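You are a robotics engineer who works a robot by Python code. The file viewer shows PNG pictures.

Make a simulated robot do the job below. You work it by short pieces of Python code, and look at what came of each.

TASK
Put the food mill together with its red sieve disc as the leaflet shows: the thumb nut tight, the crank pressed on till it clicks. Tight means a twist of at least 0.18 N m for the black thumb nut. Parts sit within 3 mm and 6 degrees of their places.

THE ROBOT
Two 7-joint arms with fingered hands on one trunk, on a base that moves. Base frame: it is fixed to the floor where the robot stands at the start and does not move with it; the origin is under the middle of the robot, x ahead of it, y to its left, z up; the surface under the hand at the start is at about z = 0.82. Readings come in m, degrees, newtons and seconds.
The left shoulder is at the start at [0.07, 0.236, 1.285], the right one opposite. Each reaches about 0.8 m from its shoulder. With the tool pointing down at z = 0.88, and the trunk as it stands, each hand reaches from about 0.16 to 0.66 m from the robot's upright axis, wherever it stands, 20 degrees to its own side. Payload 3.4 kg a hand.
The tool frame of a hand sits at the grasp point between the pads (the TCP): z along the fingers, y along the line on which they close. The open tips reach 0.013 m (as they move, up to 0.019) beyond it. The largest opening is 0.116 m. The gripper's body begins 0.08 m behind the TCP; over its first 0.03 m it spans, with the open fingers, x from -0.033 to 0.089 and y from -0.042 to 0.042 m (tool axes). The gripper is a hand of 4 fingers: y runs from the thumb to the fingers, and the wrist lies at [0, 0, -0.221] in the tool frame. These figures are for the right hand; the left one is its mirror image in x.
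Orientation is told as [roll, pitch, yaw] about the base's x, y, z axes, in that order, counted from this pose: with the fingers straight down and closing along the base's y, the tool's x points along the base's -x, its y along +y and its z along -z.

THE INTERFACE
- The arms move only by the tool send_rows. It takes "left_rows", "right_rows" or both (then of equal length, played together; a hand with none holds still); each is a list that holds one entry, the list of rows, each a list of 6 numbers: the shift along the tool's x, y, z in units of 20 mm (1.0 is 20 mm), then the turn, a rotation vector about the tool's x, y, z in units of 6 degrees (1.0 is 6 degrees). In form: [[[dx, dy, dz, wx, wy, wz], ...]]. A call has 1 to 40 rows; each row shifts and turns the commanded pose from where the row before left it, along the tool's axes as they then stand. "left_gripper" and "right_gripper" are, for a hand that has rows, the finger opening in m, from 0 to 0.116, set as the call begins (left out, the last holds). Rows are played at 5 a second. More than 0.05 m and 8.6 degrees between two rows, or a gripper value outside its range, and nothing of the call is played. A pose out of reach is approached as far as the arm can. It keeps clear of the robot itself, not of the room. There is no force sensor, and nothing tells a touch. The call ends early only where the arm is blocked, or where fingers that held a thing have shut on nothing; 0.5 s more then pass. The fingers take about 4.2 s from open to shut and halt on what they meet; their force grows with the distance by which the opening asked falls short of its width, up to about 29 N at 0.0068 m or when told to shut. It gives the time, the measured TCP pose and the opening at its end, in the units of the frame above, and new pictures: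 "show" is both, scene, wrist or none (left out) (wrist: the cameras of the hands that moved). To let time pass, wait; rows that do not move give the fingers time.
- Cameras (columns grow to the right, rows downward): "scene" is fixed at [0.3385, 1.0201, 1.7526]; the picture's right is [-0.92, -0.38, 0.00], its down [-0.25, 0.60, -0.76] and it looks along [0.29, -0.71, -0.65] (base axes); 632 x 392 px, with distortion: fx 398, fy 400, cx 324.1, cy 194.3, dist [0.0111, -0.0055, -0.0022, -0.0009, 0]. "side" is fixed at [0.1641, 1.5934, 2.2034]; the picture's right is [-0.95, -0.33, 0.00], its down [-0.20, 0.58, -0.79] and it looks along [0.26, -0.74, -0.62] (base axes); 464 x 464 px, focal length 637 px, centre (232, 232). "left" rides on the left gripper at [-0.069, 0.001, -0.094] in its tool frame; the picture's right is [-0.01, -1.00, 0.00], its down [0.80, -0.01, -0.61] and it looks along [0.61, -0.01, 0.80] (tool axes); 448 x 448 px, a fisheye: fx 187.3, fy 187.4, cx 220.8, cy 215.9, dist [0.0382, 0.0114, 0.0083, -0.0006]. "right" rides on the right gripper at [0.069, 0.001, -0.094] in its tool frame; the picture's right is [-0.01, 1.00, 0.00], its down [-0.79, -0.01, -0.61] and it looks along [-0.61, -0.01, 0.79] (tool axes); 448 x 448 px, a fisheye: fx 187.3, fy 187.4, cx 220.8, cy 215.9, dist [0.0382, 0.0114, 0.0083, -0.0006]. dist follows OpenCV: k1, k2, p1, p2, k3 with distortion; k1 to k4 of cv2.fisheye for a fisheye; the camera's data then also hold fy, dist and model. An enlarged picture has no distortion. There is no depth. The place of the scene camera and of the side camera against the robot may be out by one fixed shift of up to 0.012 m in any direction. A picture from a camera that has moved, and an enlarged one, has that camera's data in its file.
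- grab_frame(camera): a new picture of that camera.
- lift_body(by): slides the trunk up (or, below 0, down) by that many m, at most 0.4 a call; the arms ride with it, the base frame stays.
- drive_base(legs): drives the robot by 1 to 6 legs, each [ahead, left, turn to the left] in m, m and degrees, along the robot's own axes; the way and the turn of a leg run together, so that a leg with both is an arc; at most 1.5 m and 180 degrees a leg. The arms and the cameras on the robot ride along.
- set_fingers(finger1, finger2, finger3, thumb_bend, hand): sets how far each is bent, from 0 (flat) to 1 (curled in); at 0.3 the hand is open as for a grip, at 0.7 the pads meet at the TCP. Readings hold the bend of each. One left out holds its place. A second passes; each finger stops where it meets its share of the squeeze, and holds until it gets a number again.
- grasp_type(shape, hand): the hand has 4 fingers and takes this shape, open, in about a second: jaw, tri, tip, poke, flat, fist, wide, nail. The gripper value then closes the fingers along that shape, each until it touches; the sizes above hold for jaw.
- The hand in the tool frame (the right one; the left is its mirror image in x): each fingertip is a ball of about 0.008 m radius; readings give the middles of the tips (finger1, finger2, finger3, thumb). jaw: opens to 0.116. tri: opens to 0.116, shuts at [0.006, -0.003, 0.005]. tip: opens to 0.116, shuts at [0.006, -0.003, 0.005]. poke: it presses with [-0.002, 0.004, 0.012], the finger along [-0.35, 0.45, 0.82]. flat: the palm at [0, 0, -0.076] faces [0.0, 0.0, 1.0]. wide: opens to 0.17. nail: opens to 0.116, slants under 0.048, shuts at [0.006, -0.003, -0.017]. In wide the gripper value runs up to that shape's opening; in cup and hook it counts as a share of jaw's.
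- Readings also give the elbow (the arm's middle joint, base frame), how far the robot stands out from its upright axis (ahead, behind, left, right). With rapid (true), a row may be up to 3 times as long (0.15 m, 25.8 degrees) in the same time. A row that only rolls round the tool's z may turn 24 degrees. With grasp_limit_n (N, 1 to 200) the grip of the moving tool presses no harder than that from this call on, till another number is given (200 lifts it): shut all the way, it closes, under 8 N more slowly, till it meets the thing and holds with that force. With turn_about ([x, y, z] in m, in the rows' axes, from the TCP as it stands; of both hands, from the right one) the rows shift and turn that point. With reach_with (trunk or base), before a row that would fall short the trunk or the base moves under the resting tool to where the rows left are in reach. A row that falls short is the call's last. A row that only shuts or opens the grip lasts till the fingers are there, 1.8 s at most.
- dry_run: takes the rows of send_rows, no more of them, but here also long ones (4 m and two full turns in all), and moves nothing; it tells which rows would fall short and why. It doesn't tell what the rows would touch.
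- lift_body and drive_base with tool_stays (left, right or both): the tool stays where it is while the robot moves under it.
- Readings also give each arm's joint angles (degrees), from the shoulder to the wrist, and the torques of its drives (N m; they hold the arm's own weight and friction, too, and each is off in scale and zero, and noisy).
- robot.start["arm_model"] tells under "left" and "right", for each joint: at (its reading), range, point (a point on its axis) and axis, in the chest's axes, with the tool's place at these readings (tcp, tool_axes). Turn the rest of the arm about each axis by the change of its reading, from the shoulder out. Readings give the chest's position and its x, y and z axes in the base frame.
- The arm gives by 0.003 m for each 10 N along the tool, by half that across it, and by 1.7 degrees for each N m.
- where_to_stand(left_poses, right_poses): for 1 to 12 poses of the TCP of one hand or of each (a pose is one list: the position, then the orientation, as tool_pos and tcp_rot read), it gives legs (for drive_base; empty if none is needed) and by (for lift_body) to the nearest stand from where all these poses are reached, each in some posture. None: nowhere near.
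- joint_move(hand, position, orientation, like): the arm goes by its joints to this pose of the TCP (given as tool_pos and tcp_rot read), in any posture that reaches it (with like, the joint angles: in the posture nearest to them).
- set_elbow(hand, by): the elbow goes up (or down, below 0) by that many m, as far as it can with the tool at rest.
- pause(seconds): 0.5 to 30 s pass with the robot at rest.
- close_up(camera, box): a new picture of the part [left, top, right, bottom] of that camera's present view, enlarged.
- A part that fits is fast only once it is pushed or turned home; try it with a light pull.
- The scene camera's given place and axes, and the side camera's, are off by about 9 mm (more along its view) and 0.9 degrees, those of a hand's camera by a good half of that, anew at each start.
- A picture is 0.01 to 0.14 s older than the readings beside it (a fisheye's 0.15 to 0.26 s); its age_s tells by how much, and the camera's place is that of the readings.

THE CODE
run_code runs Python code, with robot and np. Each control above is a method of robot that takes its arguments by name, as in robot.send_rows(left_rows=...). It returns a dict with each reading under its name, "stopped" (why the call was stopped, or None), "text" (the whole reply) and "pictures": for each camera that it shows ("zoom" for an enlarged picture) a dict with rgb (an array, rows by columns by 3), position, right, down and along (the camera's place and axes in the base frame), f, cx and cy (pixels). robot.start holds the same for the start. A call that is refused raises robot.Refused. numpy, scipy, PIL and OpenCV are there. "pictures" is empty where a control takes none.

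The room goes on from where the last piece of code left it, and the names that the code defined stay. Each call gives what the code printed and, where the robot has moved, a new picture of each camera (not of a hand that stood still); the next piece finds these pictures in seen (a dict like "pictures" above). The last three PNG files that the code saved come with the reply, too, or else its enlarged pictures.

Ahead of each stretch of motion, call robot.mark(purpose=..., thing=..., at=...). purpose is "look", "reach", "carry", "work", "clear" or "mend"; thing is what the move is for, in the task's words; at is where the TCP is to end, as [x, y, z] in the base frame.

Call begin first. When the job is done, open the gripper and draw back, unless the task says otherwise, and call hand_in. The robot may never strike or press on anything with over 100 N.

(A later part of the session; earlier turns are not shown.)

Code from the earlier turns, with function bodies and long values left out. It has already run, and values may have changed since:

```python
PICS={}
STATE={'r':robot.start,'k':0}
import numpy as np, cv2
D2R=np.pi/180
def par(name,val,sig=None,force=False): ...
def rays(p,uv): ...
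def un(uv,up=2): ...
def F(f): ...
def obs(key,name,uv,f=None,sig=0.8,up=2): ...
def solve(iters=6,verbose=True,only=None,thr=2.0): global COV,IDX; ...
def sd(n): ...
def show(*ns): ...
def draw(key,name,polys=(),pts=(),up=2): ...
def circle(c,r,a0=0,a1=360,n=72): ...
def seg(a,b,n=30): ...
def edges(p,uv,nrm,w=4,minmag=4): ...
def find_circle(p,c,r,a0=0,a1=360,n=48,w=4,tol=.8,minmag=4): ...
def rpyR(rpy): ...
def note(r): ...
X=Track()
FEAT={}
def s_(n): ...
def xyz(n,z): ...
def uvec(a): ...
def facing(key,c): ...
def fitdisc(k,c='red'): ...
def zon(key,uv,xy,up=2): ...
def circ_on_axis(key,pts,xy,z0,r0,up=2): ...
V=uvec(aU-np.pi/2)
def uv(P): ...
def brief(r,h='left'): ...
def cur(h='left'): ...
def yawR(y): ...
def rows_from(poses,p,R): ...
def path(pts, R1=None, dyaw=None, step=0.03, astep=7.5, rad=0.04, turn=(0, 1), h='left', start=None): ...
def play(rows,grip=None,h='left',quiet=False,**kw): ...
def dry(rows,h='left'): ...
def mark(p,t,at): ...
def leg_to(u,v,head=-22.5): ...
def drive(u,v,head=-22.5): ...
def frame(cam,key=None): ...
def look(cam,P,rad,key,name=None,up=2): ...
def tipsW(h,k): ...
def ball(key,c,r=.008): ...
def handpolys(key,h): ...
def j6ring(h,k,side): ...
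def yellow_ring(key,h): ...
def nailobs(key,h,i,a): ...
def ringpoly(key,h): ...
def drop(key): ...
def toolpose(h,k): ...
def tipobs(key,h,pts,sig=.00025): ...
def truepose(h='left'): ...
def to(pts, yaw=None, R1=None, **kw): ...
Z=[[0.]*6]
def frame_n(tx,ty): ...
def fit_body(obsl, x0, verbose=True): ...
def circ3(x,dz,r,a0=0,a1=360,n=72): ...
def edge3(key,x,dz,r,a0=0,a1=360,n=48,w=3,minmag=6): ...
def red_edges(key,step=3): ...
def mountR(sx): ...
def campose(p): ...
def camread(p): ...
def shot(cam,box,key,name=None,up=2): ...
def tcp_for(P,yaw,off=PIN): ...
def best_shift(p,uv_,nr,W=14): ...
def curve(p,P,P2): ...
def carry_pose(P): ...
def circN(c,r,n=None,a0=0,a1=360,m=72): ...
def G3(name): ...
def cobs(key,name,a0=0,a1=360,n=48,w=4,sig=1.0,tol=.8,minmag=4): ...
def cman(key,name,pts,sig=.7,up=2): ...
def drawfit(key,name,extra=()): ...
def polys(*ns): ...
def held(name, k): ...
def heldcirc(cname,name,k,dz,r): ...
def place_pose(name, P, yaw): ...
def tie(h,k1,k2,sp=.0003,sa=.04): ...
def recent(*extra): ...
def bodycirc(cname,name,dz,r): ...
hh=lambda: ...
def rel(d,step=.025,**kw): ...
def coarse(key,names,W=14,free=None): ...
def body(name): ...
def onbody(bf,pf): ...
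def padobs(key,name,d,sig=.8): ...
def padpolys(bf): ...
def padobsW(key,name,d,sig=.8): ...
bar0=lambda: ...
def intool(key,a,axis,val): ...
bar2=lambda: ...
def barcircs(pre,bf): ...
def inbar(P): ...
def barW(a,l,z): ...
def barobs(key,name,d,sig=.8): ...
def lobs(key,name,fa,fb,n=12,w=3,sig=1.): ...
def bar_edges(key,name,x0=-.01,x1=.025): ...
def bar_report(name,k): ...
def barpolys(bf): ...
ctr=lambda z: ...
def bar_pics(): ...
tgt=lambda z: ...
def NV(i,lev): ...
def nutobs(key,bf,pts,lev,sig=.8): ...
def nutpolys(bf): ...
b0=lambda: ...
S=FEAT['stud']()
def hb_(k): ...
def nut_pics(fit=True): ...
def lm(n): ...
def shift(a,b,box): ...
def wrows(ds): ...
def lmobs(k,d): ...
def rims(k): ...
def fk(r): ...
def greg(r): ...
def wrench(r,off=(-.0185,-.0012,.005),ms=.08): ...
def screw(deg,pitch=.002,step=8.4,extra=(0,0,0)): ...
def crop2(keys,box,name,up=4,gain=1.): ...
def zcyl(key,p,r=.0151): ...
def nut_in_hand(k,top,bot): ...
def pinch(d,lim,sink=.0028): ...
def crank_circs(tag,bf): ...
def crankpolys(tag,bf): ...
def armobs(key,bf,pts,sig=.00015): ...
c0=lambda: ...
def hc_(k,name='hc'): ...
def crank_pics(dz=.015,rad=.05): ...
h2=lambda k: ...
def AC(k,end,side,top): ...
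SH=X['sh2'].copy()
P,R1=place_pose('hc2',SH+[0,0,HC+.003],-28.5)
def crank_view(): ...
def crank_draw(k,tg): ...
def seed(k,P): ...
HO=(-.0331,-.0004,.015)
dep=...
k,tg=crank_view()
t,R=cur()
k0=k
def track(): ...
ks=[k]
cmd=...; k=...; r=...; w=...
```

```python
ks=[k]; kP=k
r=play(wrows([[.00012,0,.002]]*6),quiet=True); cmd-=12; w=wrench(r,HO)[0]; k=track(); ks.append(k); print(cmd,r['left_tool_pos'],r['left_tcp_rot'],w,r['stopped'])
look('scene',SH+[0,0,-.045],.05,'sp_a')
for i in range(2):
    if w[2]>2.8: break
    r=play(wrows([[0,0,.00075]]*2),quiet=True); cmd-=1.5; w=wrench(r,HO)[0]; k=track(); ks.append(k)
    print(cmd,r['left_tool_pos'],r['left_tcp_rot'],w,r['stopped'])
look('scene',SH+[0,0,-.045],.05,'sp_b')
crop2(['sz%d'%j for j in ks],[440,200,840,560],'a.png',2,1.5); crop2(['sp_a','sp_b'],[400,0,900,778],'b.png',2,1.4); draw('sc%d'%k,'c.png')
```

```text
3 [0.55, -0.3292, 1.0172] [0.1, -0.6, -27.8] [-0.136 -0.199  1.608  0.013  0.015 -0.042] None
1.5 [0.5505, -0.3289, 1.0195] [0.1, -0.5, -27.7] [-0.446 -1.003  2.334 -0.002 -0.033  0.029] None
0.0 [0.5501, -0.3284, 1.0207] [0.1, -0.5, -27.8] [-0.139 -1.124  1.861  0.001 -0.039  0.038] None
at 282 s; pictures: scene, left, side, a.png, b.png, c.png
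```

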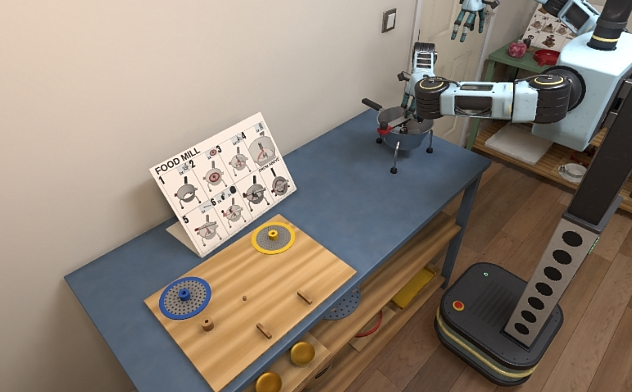

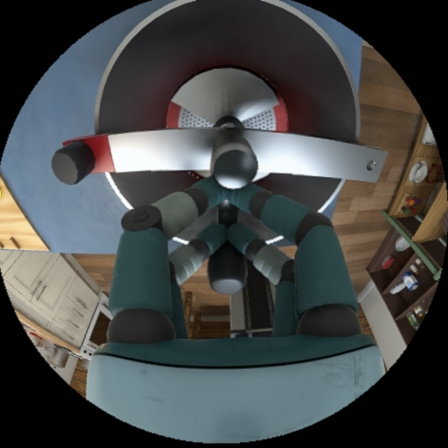

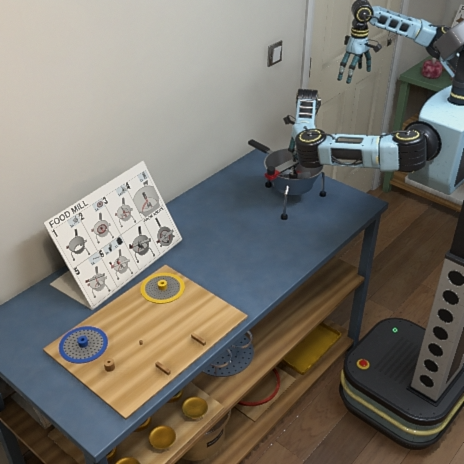

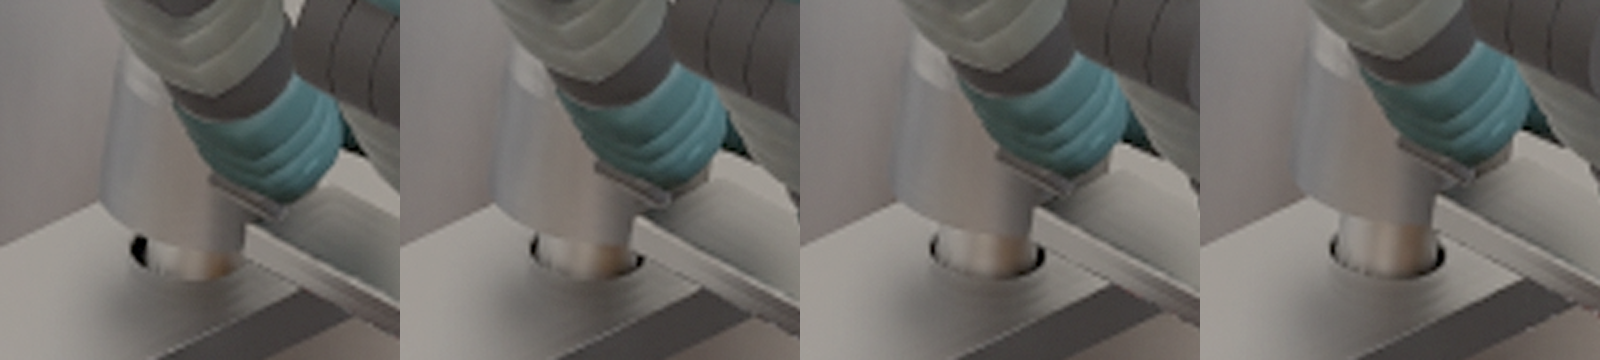

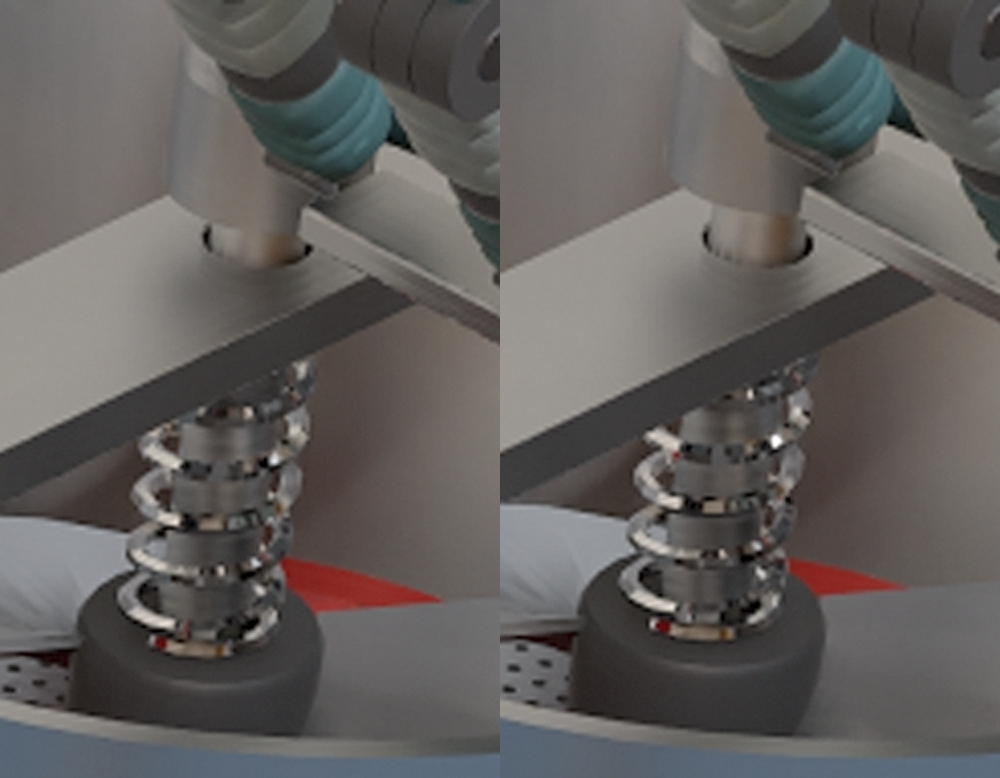

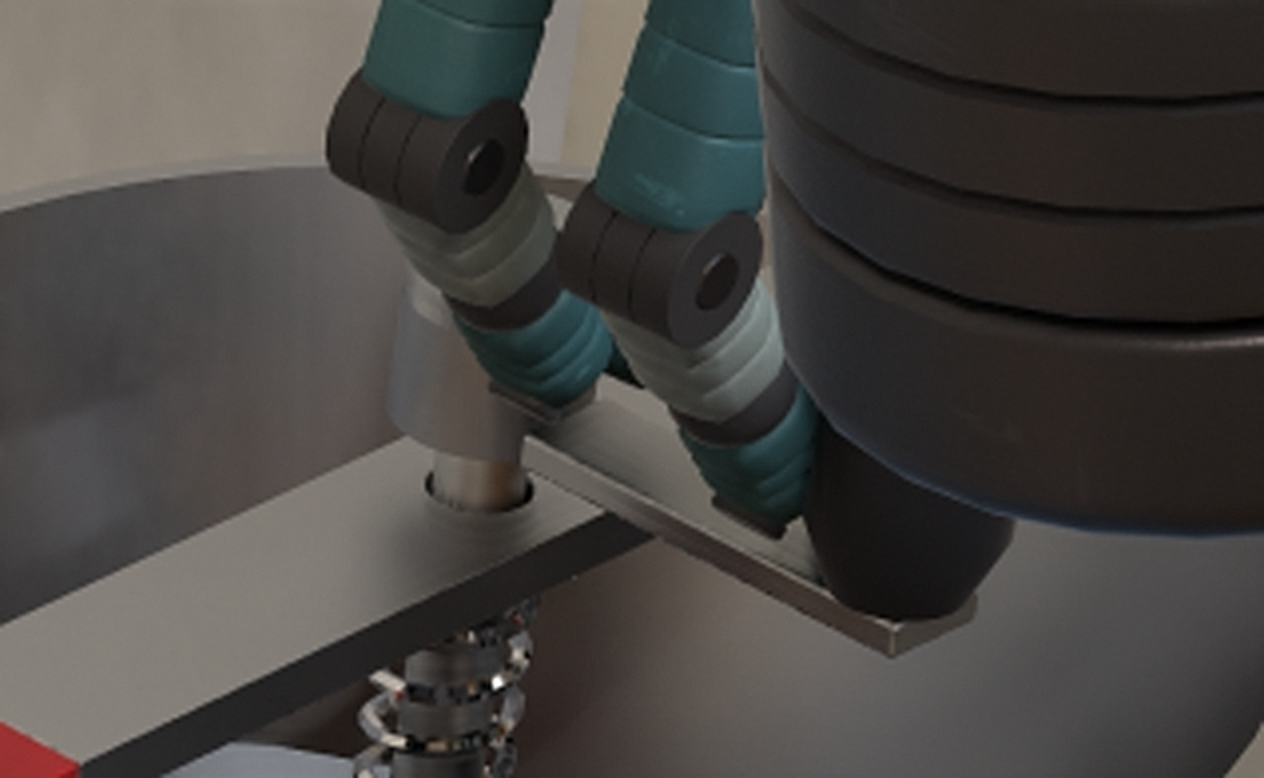

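```python
print(k0,kP,k,[p for p in PICS if p.startswith(('sc1','sz'))])
kH=k0-4
def zc(key,p,r,c=SH):
    o,d=rays(PICS[key],un(p)); d=d[0]; a=d[:2]@d[:2]; b=d[:2]@(o-c)[:2]; c_=(o-c)[:2]@(o-c)[:2]-r*r; s=(-b-np.sqrt(max(b*b-a*c_,0)))/a; return round((o+s*d)[2],5)
def edge(key,x,y0,y1,hw=6):
    g=PICS[key]['rgb'].astype(float); x//=2; pr=g[y0//2:y1//2,x-hw//2:x+hw//2+1].mean(1); dg=np.linalg.norm(np.diff(pr,axis=0),axis=1)
    return [(y0+2*i+2,int(v),int(pr[i+1].mean())) for i,v in enumerate(dg)]
print(edge('sc%d'%kH,478,440,468)); print(edge('sc%d'%(k0+3),478,470,496)); print(edge('sc%d'%kP,490,470,496))
for y in (452,454,456): print('shoulder',y,zc('sc%d'%kH,(478,y),.005),zc('sc%d'%kH,(478,y),.006))
for y in (481,483,485): print('hub',y,zc('sc%d'%(k0+3),(478,y),.013))
crop2(['sc%d'%kH,'sc%d'%(k0+3),'sc%d'%k],[370,320,600,540],'a.png',4.5,1.4)
shot('right',[345,145,375,172],'rq%d'%k); crop2(['rq%d'%k],[0,0,896,896],'b.png',2,1.6)
```

```text
108 114 117 ['sc11', 'sc12', 'sc14', 'sc19', 'sc100', 'sc103', 'sc104', 'sc108', 'sz108', 'sc109', 'sz109', 'sc110', 'sz110', 'sc111', 'sz111', 'sc112', 'sz112', 'sc113', 'sz113', 'sc114', 'sz114', 'sc115', 'sz115', 'sc116', 'sz116', 'sc117', 'sz117']
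[(442, 0, 76), (444, 0, 76), (446, 3, 74), (448, 18, 63), (450, 26, 79), (452, 81, 126), (454, 47, 153), (456, 30, 136), (458, 41, 111), (460, 21, 99), (462, 15, 91), (464, 1, 90), (466, 3, 92)]
[(472, 0, 84), (474, 0, 84), (476, 0, 84), (478, 1, 83), (480, 1, 83), (482, 1, 84), (484, 4, 86), (486, 4, 88), (488, 1, 88), (490, 2, 86), (492, 1, 85), (494, 3, 83)]
[(472, 1, 79), (474, 2, 80), (476, 1, 81), (478, 0, 81), (480, 3, 79), (482, 0, 79), (484, 3, 81), (486, 4, 83), (488, 3, 85), (490, 2, 86), (492, 3, 84), (494, 2, 83)]
shoulder 452 0.99445 0.995
shoulder 454 0.99417 0.99471
shoulder 456 0.99388 0.99443
hub 481 0.9947
hub 483 0.99441
hub 485 0.99413
at 282 s; pictures: a.png, b.png
```

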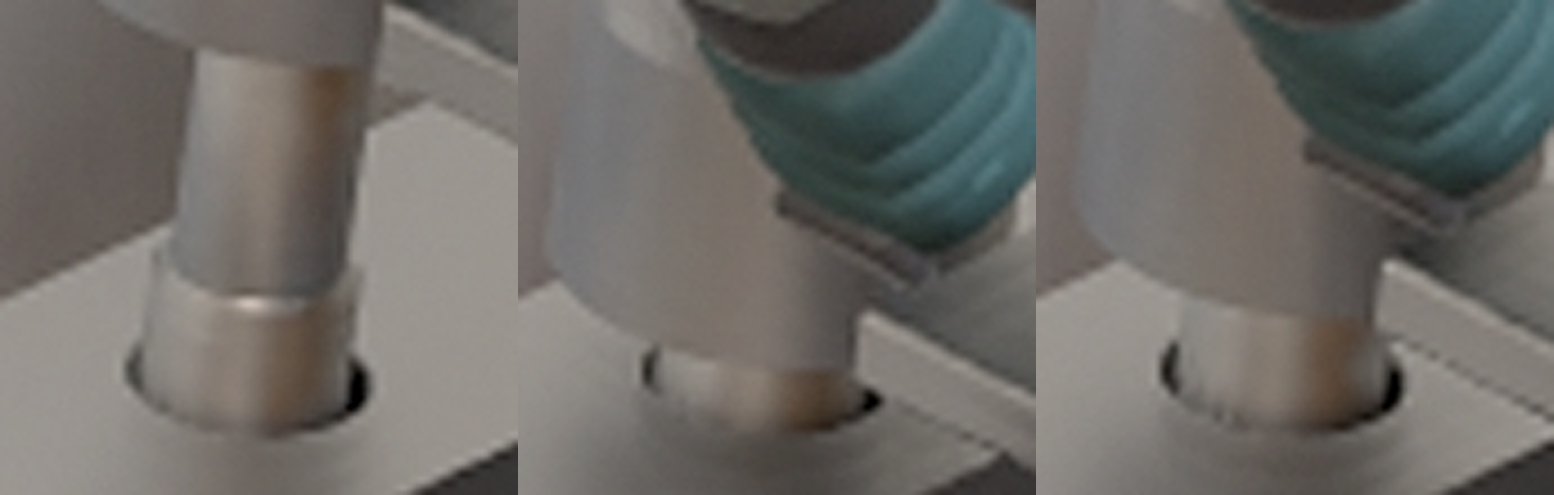

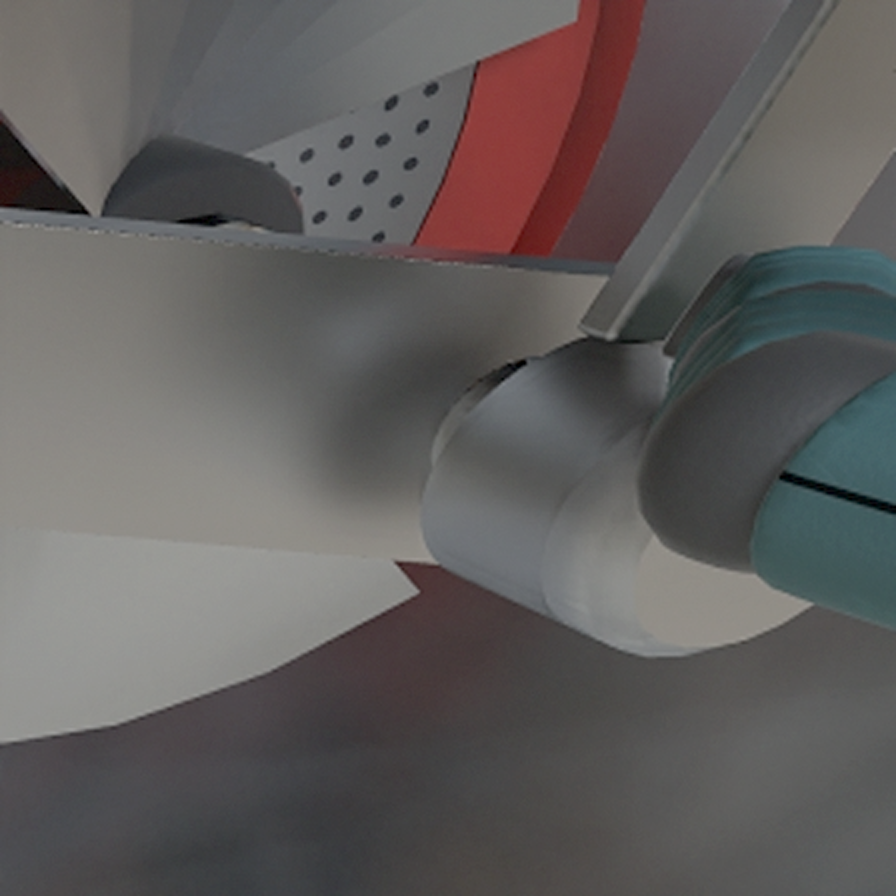

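```python
def match(a,b,box,rng=40):
    A=cv2.resize(PICS[a]['rgb'],None,fx=8,fy=8,interpolation=cv2.INTER_CUBIC); Bm=cv2.resize(PICS[b]['rgb'],None,fx=8,fy=8,interpolation=cv2.INTER_CUBIC)
    x0,y0,x1,y1=[v*4 for v in box]; g=rng*4; T=A[y0:y1,x0:x1]; W=Bm[y0-g:min(y1+g,Bm.shape[0]),x0-g:x1+g]
    m=cv2.matchTemplate(W,T,cv2.TM_CCOEFF_NORMED); _,v,_,l=cv2.minMaxLoc(m); return round(v,2),(l[0]-g)/4,(l[1]-g)/4
for j in [104]+list(range(108,118)):
    print(j,'spring',match('sc111','sc%d'%j,[352,690,440,760],26),'arm root',match('sc111','sc%d'%j,[508,448,545,478],30),'arm end',match('sc111','sc%d'%j,[870,630,950,685],30),'bar',match('sc111','sc%d'%j,[200,660,300,735],8))
```

```text
104 spring (0.98, 1.25, -0.5) arm root (0.5, 6.75, -1.75) arm end (-0.54, 30.0, 24.0) bar (1.0, 2.25, 0.0)
108 spring (0.99, 1.0, -0.5) arm root (0.99, -0.25, -19.75) arm end (0.96, 0.5, -22.5) bar (1.0, 1.5, 0.0)
109 spring (0.99, -0.5, -0.25) arm root (0.98, -3.25, -9.0) arm end (0.96, -3.25, -10.25) bar (1.0, 0.0, 0.0)
110 spring (0.99, -0.75, 0.5) arm root (0.99, -3.5, -4.75) arm end (0.97, -3.75, -2.25) bar (1.0, 0.0, 0.0)
111 spring (1.0, 0.0, 0.0) arm root (1.0, 0.0, 0.0) arm end (1.0, 0.0, 0.0) bar (1.0, 0.0, 0.0)
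112 spring (0.99, 0.75, -0.25) arm root (0.98, 2.0, 0.75) arm end (0.97, 1.5, 2.25) bar (1.0, 0.0, 0.0)
113 spring (0.99, 3.5, -0.75) arm root (0.98, 8.75, 3.0) arm end (0.97, 8.5, 9.5) bar (1.0, 0.0, 0.0)
114 spring (0.97, 4.5, -1.25) arm root (0.98, 12.5, 3.5) arm end (0.97, 12.25, 12.0) bar (1.0, 0.0, 0.0)
115 spring (0.98, 2.0, -5.0) arm root (0.97, 0.5, -4.0) arm end (0.97, -7.25, 1.0) bar (1.0, -0.25, 0.0)
116 spring (0.98, 1.25, -11.75) arm root (0.97, 0.5, -12.5) arm end (0.96, -6.25, -9.5) bar (1.0, 0.0, 0.0)
117 spring (0.93, 3.5, -21.75) arm root (0.98, 1.5, -23.5) arm end (0.95, -4.5, -20.75) bar (1.0, -0.25, 0.0)
at 282 s; pictures: none, as the robot has not moved
```

```python
shot('scene',[240,176,272,210],'lf4'); crop2(['lf4'],[200,0,1064,778],'a.png',3,1.); print(PICS['lf4']['rgb'].shape)
shot('scene',[246,186,266,199],'lf5','b.png')
```

```text
(389, 632, 3)
at 282 s; pictures: a.png, b.png
```

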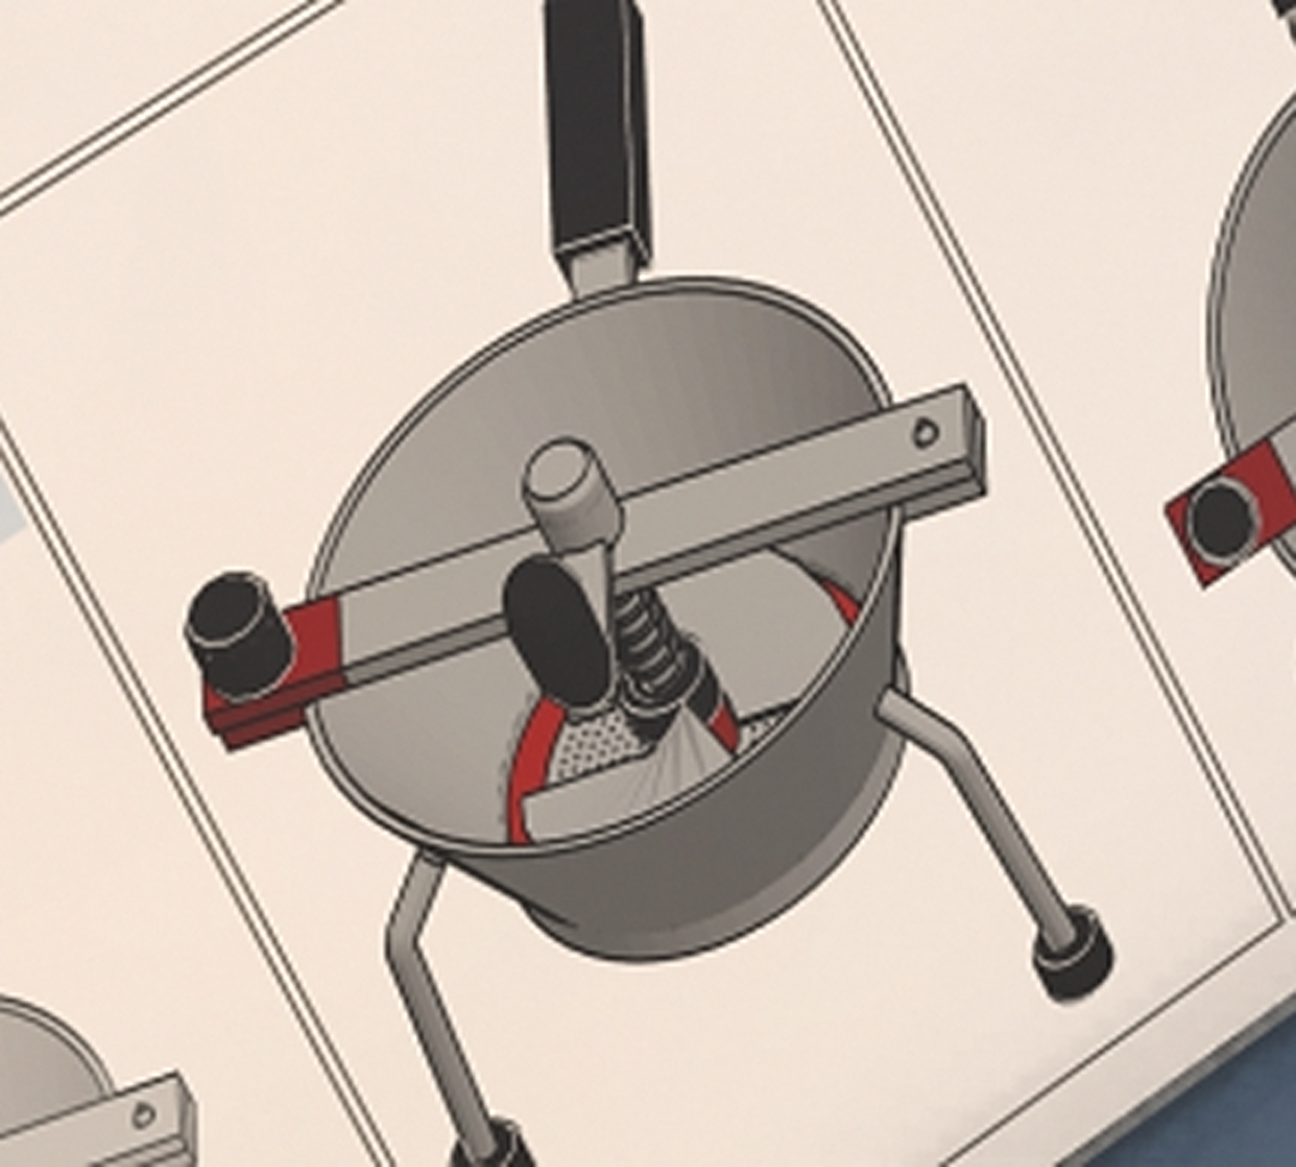

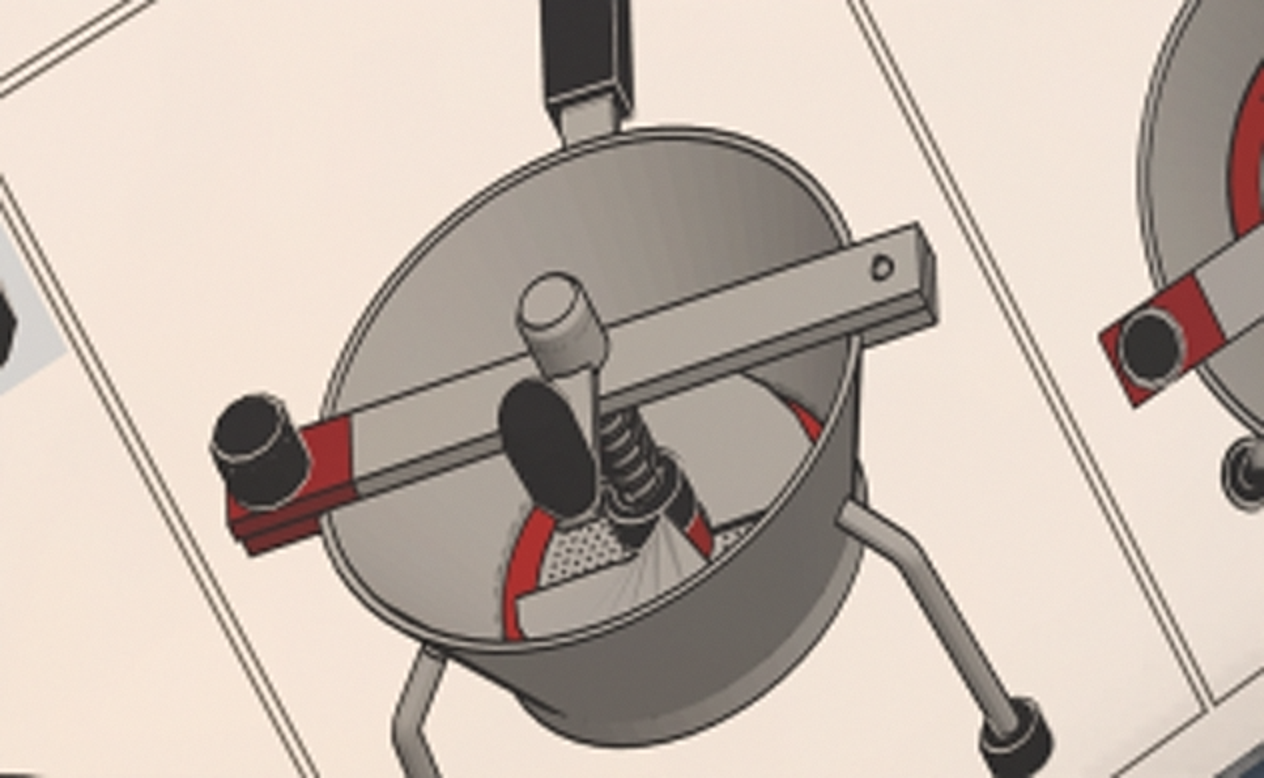

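```python
r=play(wrows([[0,.0001,-.002]]*3),quiet=True); cmd+=6; w=wrench(r,HO)[0]; k=track(); print(cmd,r['left_tool_pos'],r['left_tcp_rot'],w,r['stopped'])
j=k; print(j,'spring',match('sc111','sc%d'%j,[352,690,440,760],26),'arm root',match('sc111','sc%d'%j,[508,448,545,478],30),'arm end',match('sc111','sc%d'%j,[870,630,950,685],30))
draw('sc%d'%k,'c.png')
```

```text
6.0 [0.55, -0.3293, 1.0166] [0.1, -0.6, -27.8] [ 1.12  -1.886 -3.516  0.017 -0.045  0.052] None
118 spring (0.98, 1.5, -2.75) arm root (0.96, 0.0, -1.75) arm end (0.97, -8.5, 3.5)
at 283 s; pictures: scene, left, side, c.png
```

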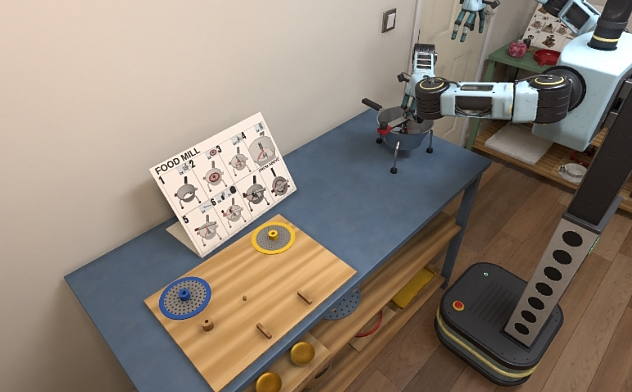

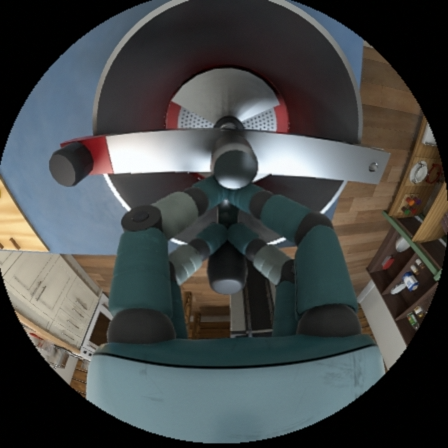

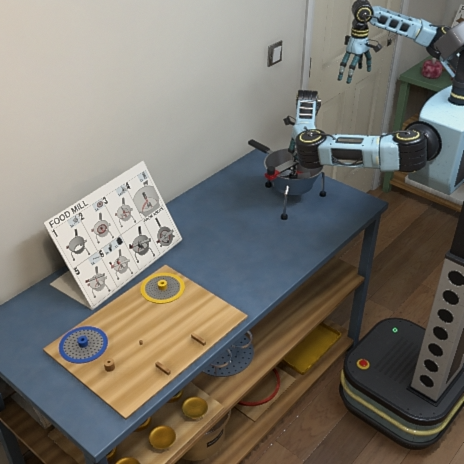

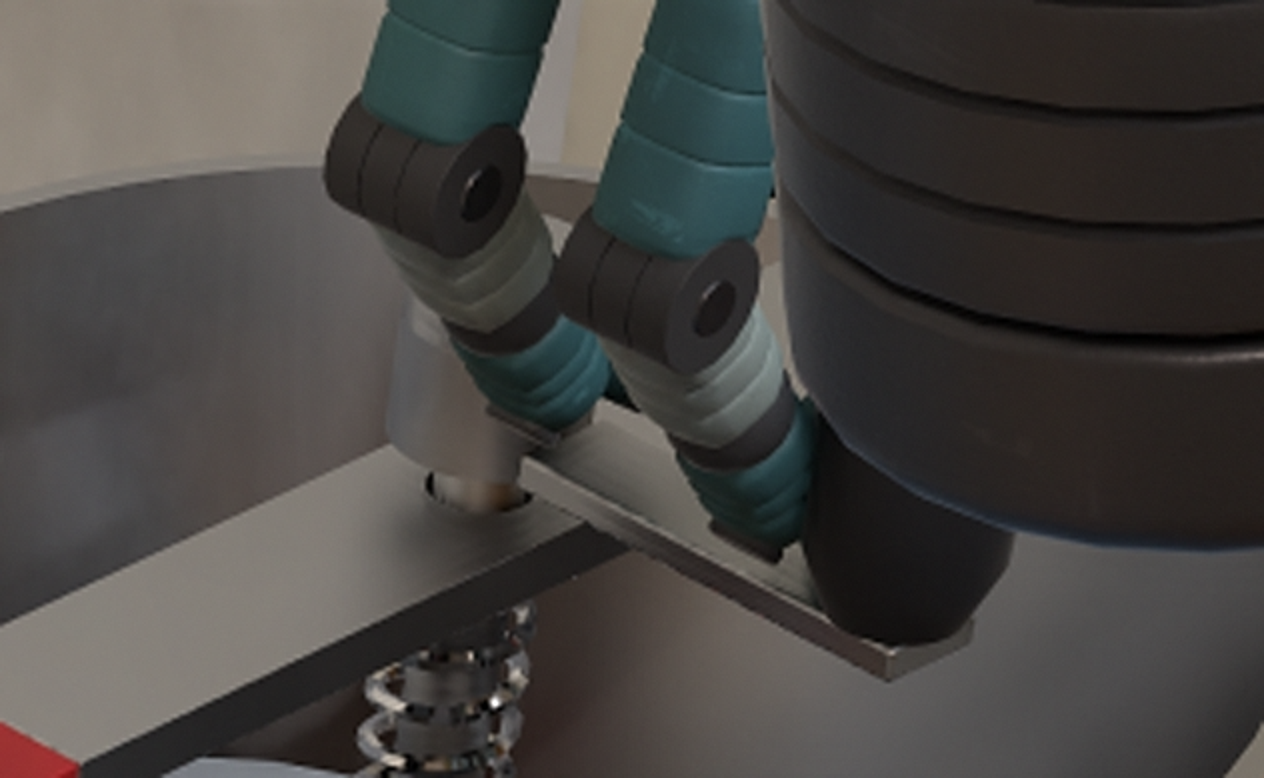

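```python
t,R=cur(); END=t+[0,0,.13]-.13*V
mark('clear','crank',END)
r=play(wrows([[0,0,.0015],[0,0,.001]])+Z*6,grip=.045); print(wrench(r,HO)[0])
k=track(); draw('sc%d'%k,'c.png'); shot('left',[150,100,305,300],'l%d'%k,'a.png')
```

```text
t 285.0 stop None pos [ 0.5493 -0.3303  1.0178] rot [0.2, -0.8, -27.9] open 0.0459 base [0.032, -0.2074, -23.4] chest z 1.2854
  q [77.8, 25.2, -81.0, 82.4, -102.2, 91.6, -38.6] tau [14.61, -0.52, 4.15, 0.33, 0.05, -0.02, -0.03] elbow [0.46, -0.0331, 1.2367]
  tips [[-0.0188, 0.031, 0.0051], [0.0189, 0.031, 0.0051], [0.0193, -0.0305, 0.0048], [-0.0185, -0.0312, 0.0049]] [0.54, 0.54, 0.54, 0.54]
[-0.055 -0.152 -0.657  0.002  0.008 -0.014]
at 285 s; pictures: scene, left, side, c.png, a.png
```

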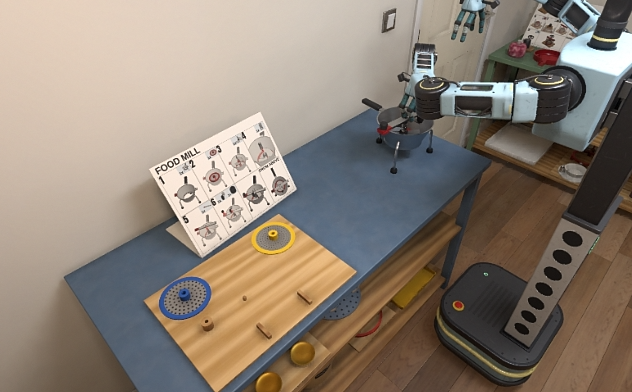

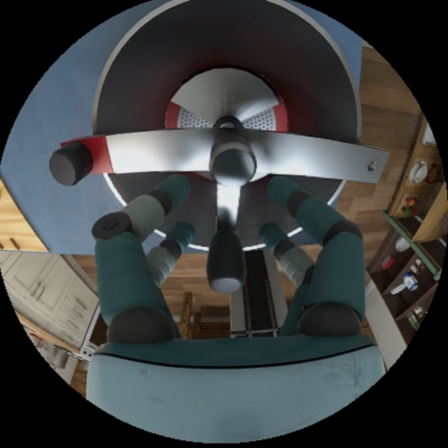

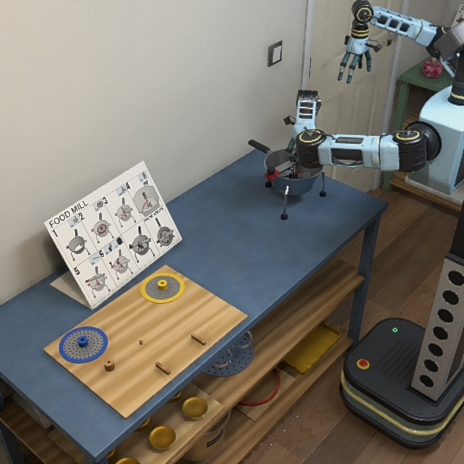

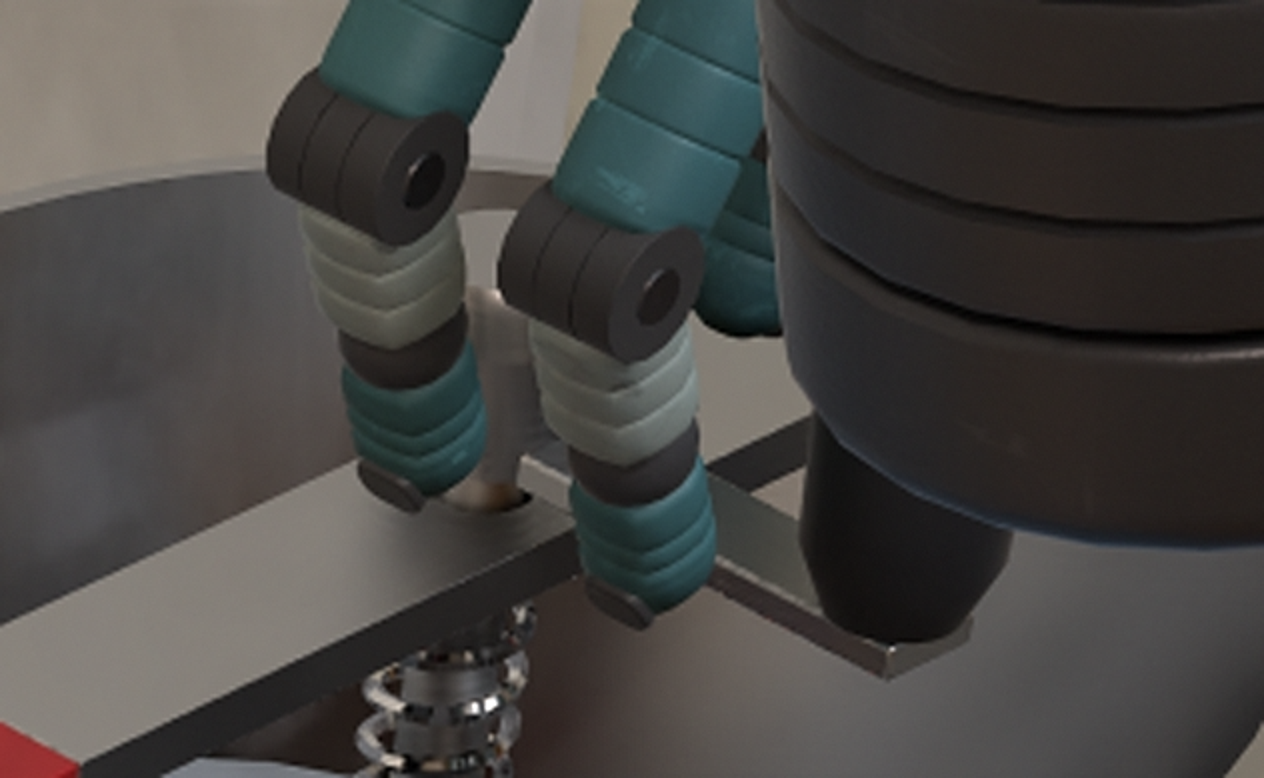

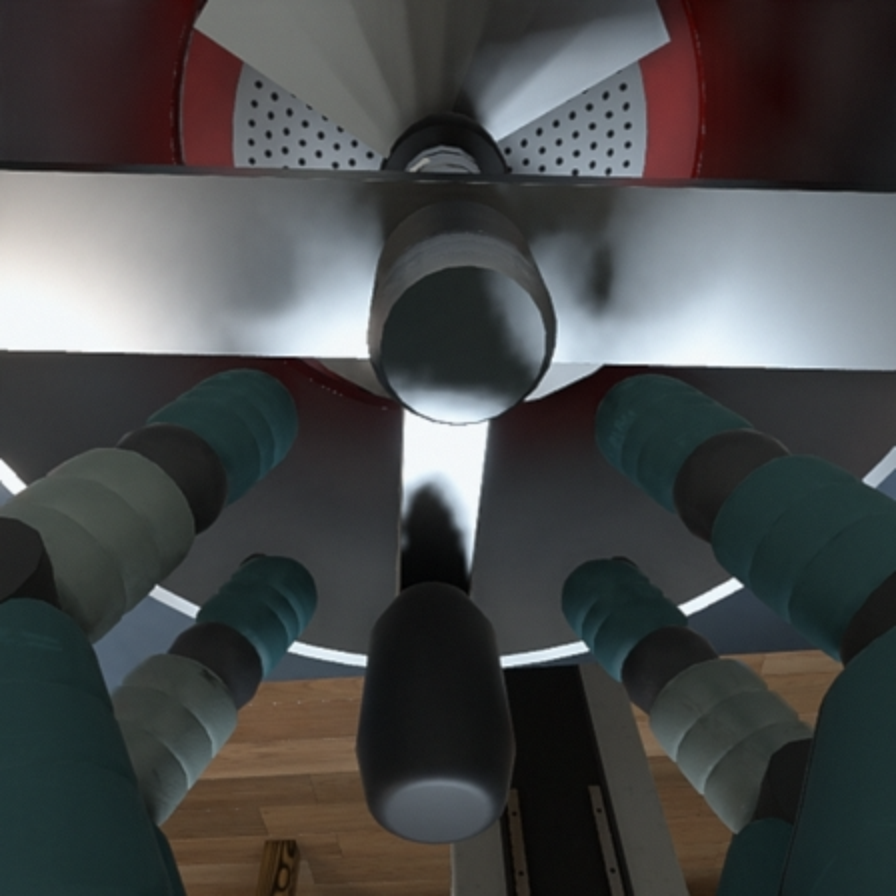

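```python
t,R=cur(); END=t+[0,0,.16]-.10*V
mark('clear','crank',END)
rows=path([t+[0,0,.08],END],yawR(-25),step=.022,rad=.03,turn=(.4,1)); dry(rows)
r=play(rows,grip=.1)
k=STATE['k']
look('scene',SH-[0,0,.05],.16,'fin_s','a.png'); shot('right',[300,100,400,205],'fin_r','b.png'); look('left',SH-[0,0,.03],.13,'fin_l','c.png')
```

```text
12 rows: every row is in reach
left fingertips at the last pose, as now bent (base frame): [[0.488, -0.27, 1.172], [0.454, -0.254, 1.172], [0.428, -0.31, 1.172], [0.461, -0.326, 1.172]]
t 287.8 stop None pos [ 0.4588 -0.2901  1.1767] rot [0.1, 0.0, -25.3] open 0.0998 base [0.032, -0.2074, -23.4] chest z 1.2857
  q [99.3, 33.8, -80.2, 105.1, -78.7, 102.3, -19.0] tau [12.81, -0.93, 4.21, -2.26, 0.1, 0.06, -0.02] elbow [0.4608, 0.0064, 1.3306]
  tips [[-0.0195, 0.0575, 0.0046], [0.0191, 0.0585, 0.0051], [0.0191, -0.058, 0.0051], [-0.0174, -0.0573, 0.0049]] [0.36, 0.36, 0.36, 0.36]
at 288 s; pictures: scene, left, side, a.png, b.png, c.png
```

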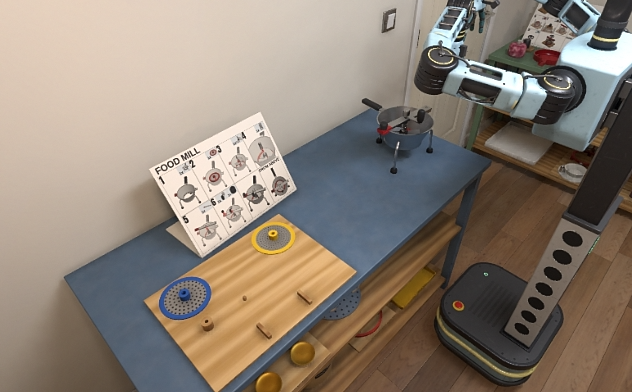

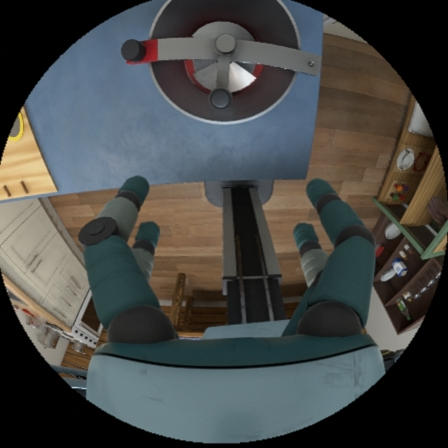

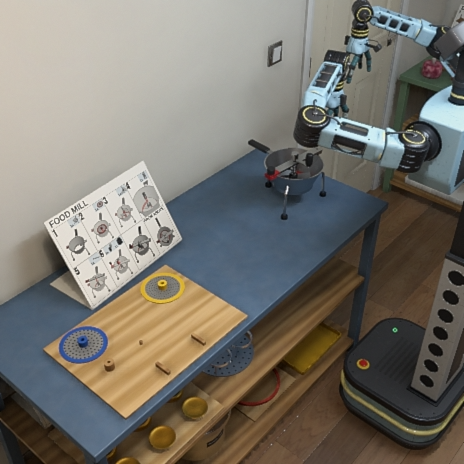

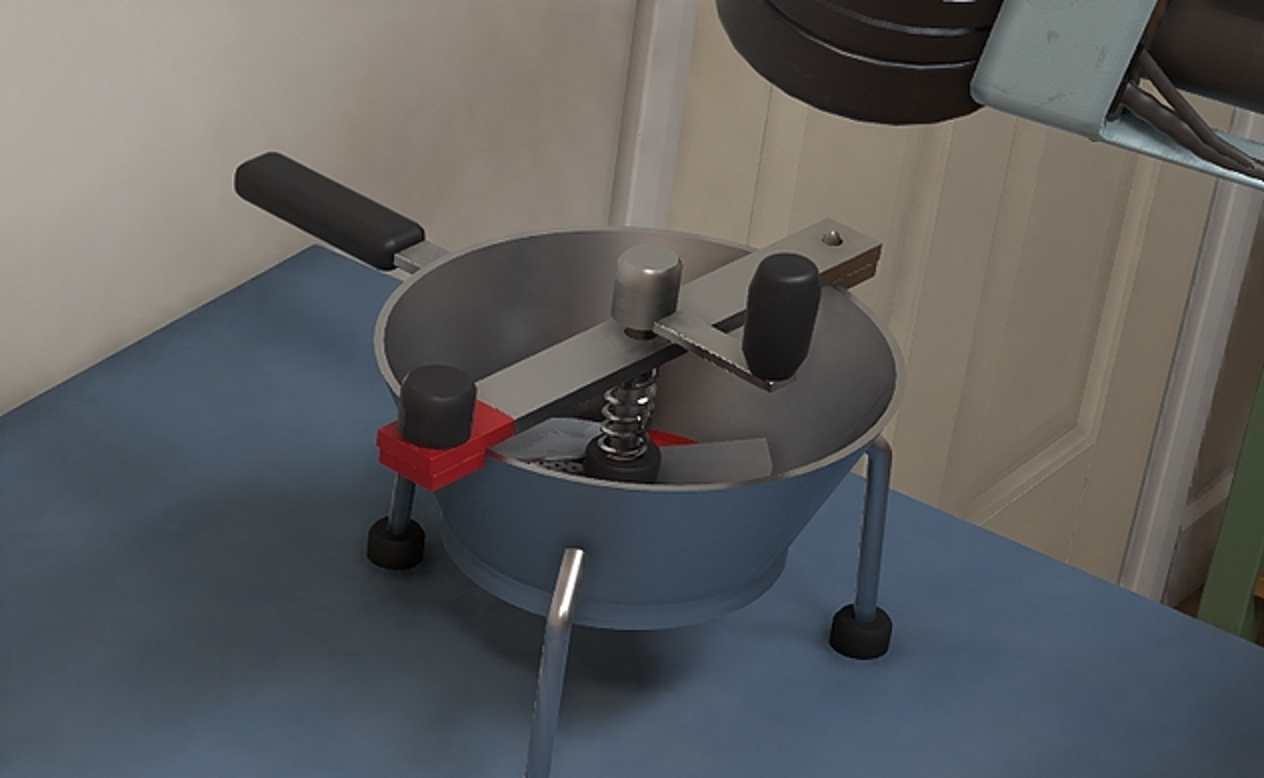

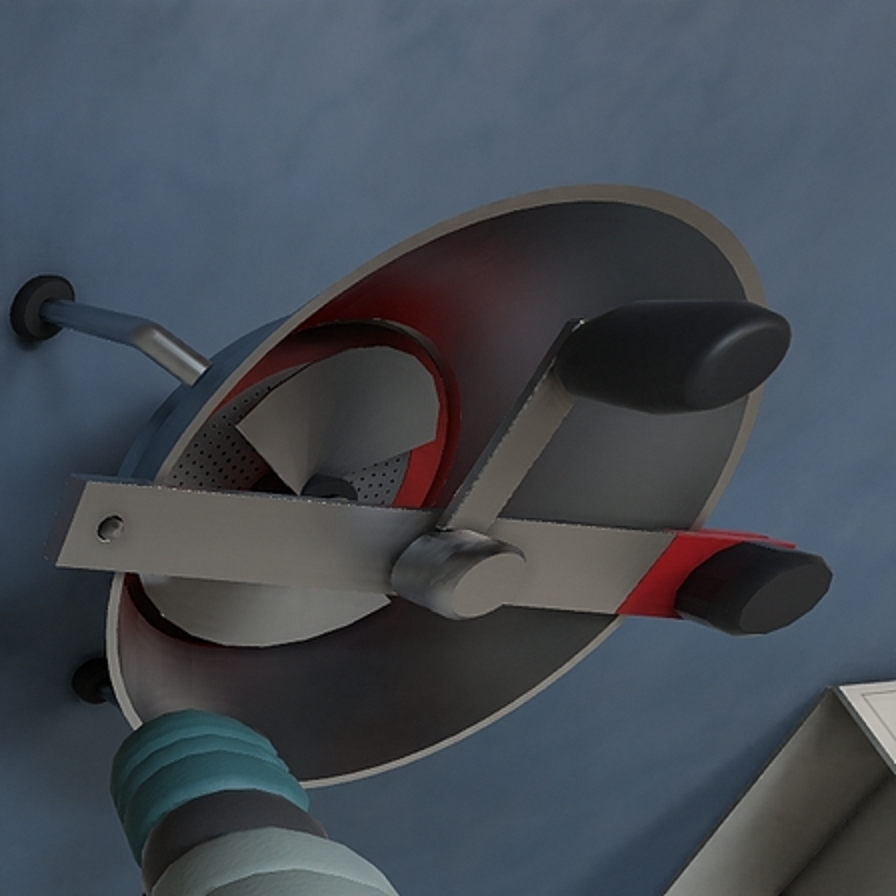

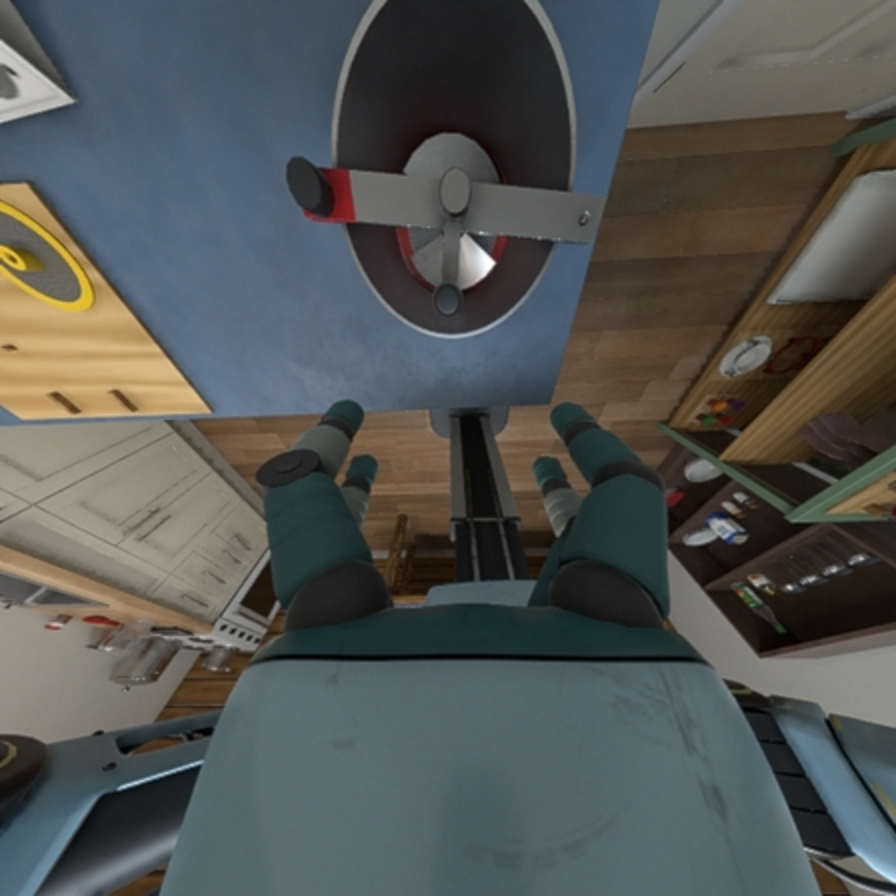

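```python
look('scene',SH+[-.02,.01,0],.05,'sc%d'%k); look('scene',S+[0,0,.005],.035,'fin_n'); look('scene',FEAT['pin'](),.035,'fin_p'); look('right',SH+[-.02,.01,0],.06,'rz%d'%k)
tie('right',k-1,k)
for w in (3,1.6): [cobs(p,n,w=w,n=72) for n in('rimo2','rimi2') for p in ('fin_r','rz%d'%k)]; solve(3,False,only=['n_right_%d'%k,'n_right_%d'%(k-1)])
par('crF',[SH[0],SH[1],1.0196,0,0,150.5*D2R],[.002,.002,.002,.03,.03,.05]); cF=lambda:body('crF'); crank_circs('crF',cF)
obs('sc%d'%k,'e_b',(887,680),onbody(cF,lambda:np.array([X['ca'][0],-X['ca'][2],-X['cd'][5]])),.8); obs('sc%d'%k,'j_t',(523,459),onbody(cF,lambda:np.array([X['ca'][1],-X['ca'][2],X['cd'][4]])),.8)
solve(3,False,only=['crF']); print(cobs('sc%d'%k,'crFt',w=2.5),cobs('rz%d'%k,'crFt',w=2.5),cobs('fin_r','crFt',w=2)); solve(3,False,only=['crF'])
print(X['crF'][:3],X['crF'][3:]/D2R,X['bowl2'])
print('spring',match('sc104','sc%d'%k,[352,690,440,760],26))
draw('sc%d'%k,'a.png',crankpolys('crF',cF)); crop2(['fin_n','fin_p'],[380,150,900,740],'b.png',2.6,1.3); draw('rz%d'%k,'c.png',crankpolys('crF',cF))
```

```text
24 36 33
[ 0.5791 -0.3472  1.0206] [ -1.0888  -0.2594 150.6712] [ 0.5791 -0.3459]
spring (0.98, -0.5, -1.75)
at 288 s; pictures: a.png, b.png, c.png
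```

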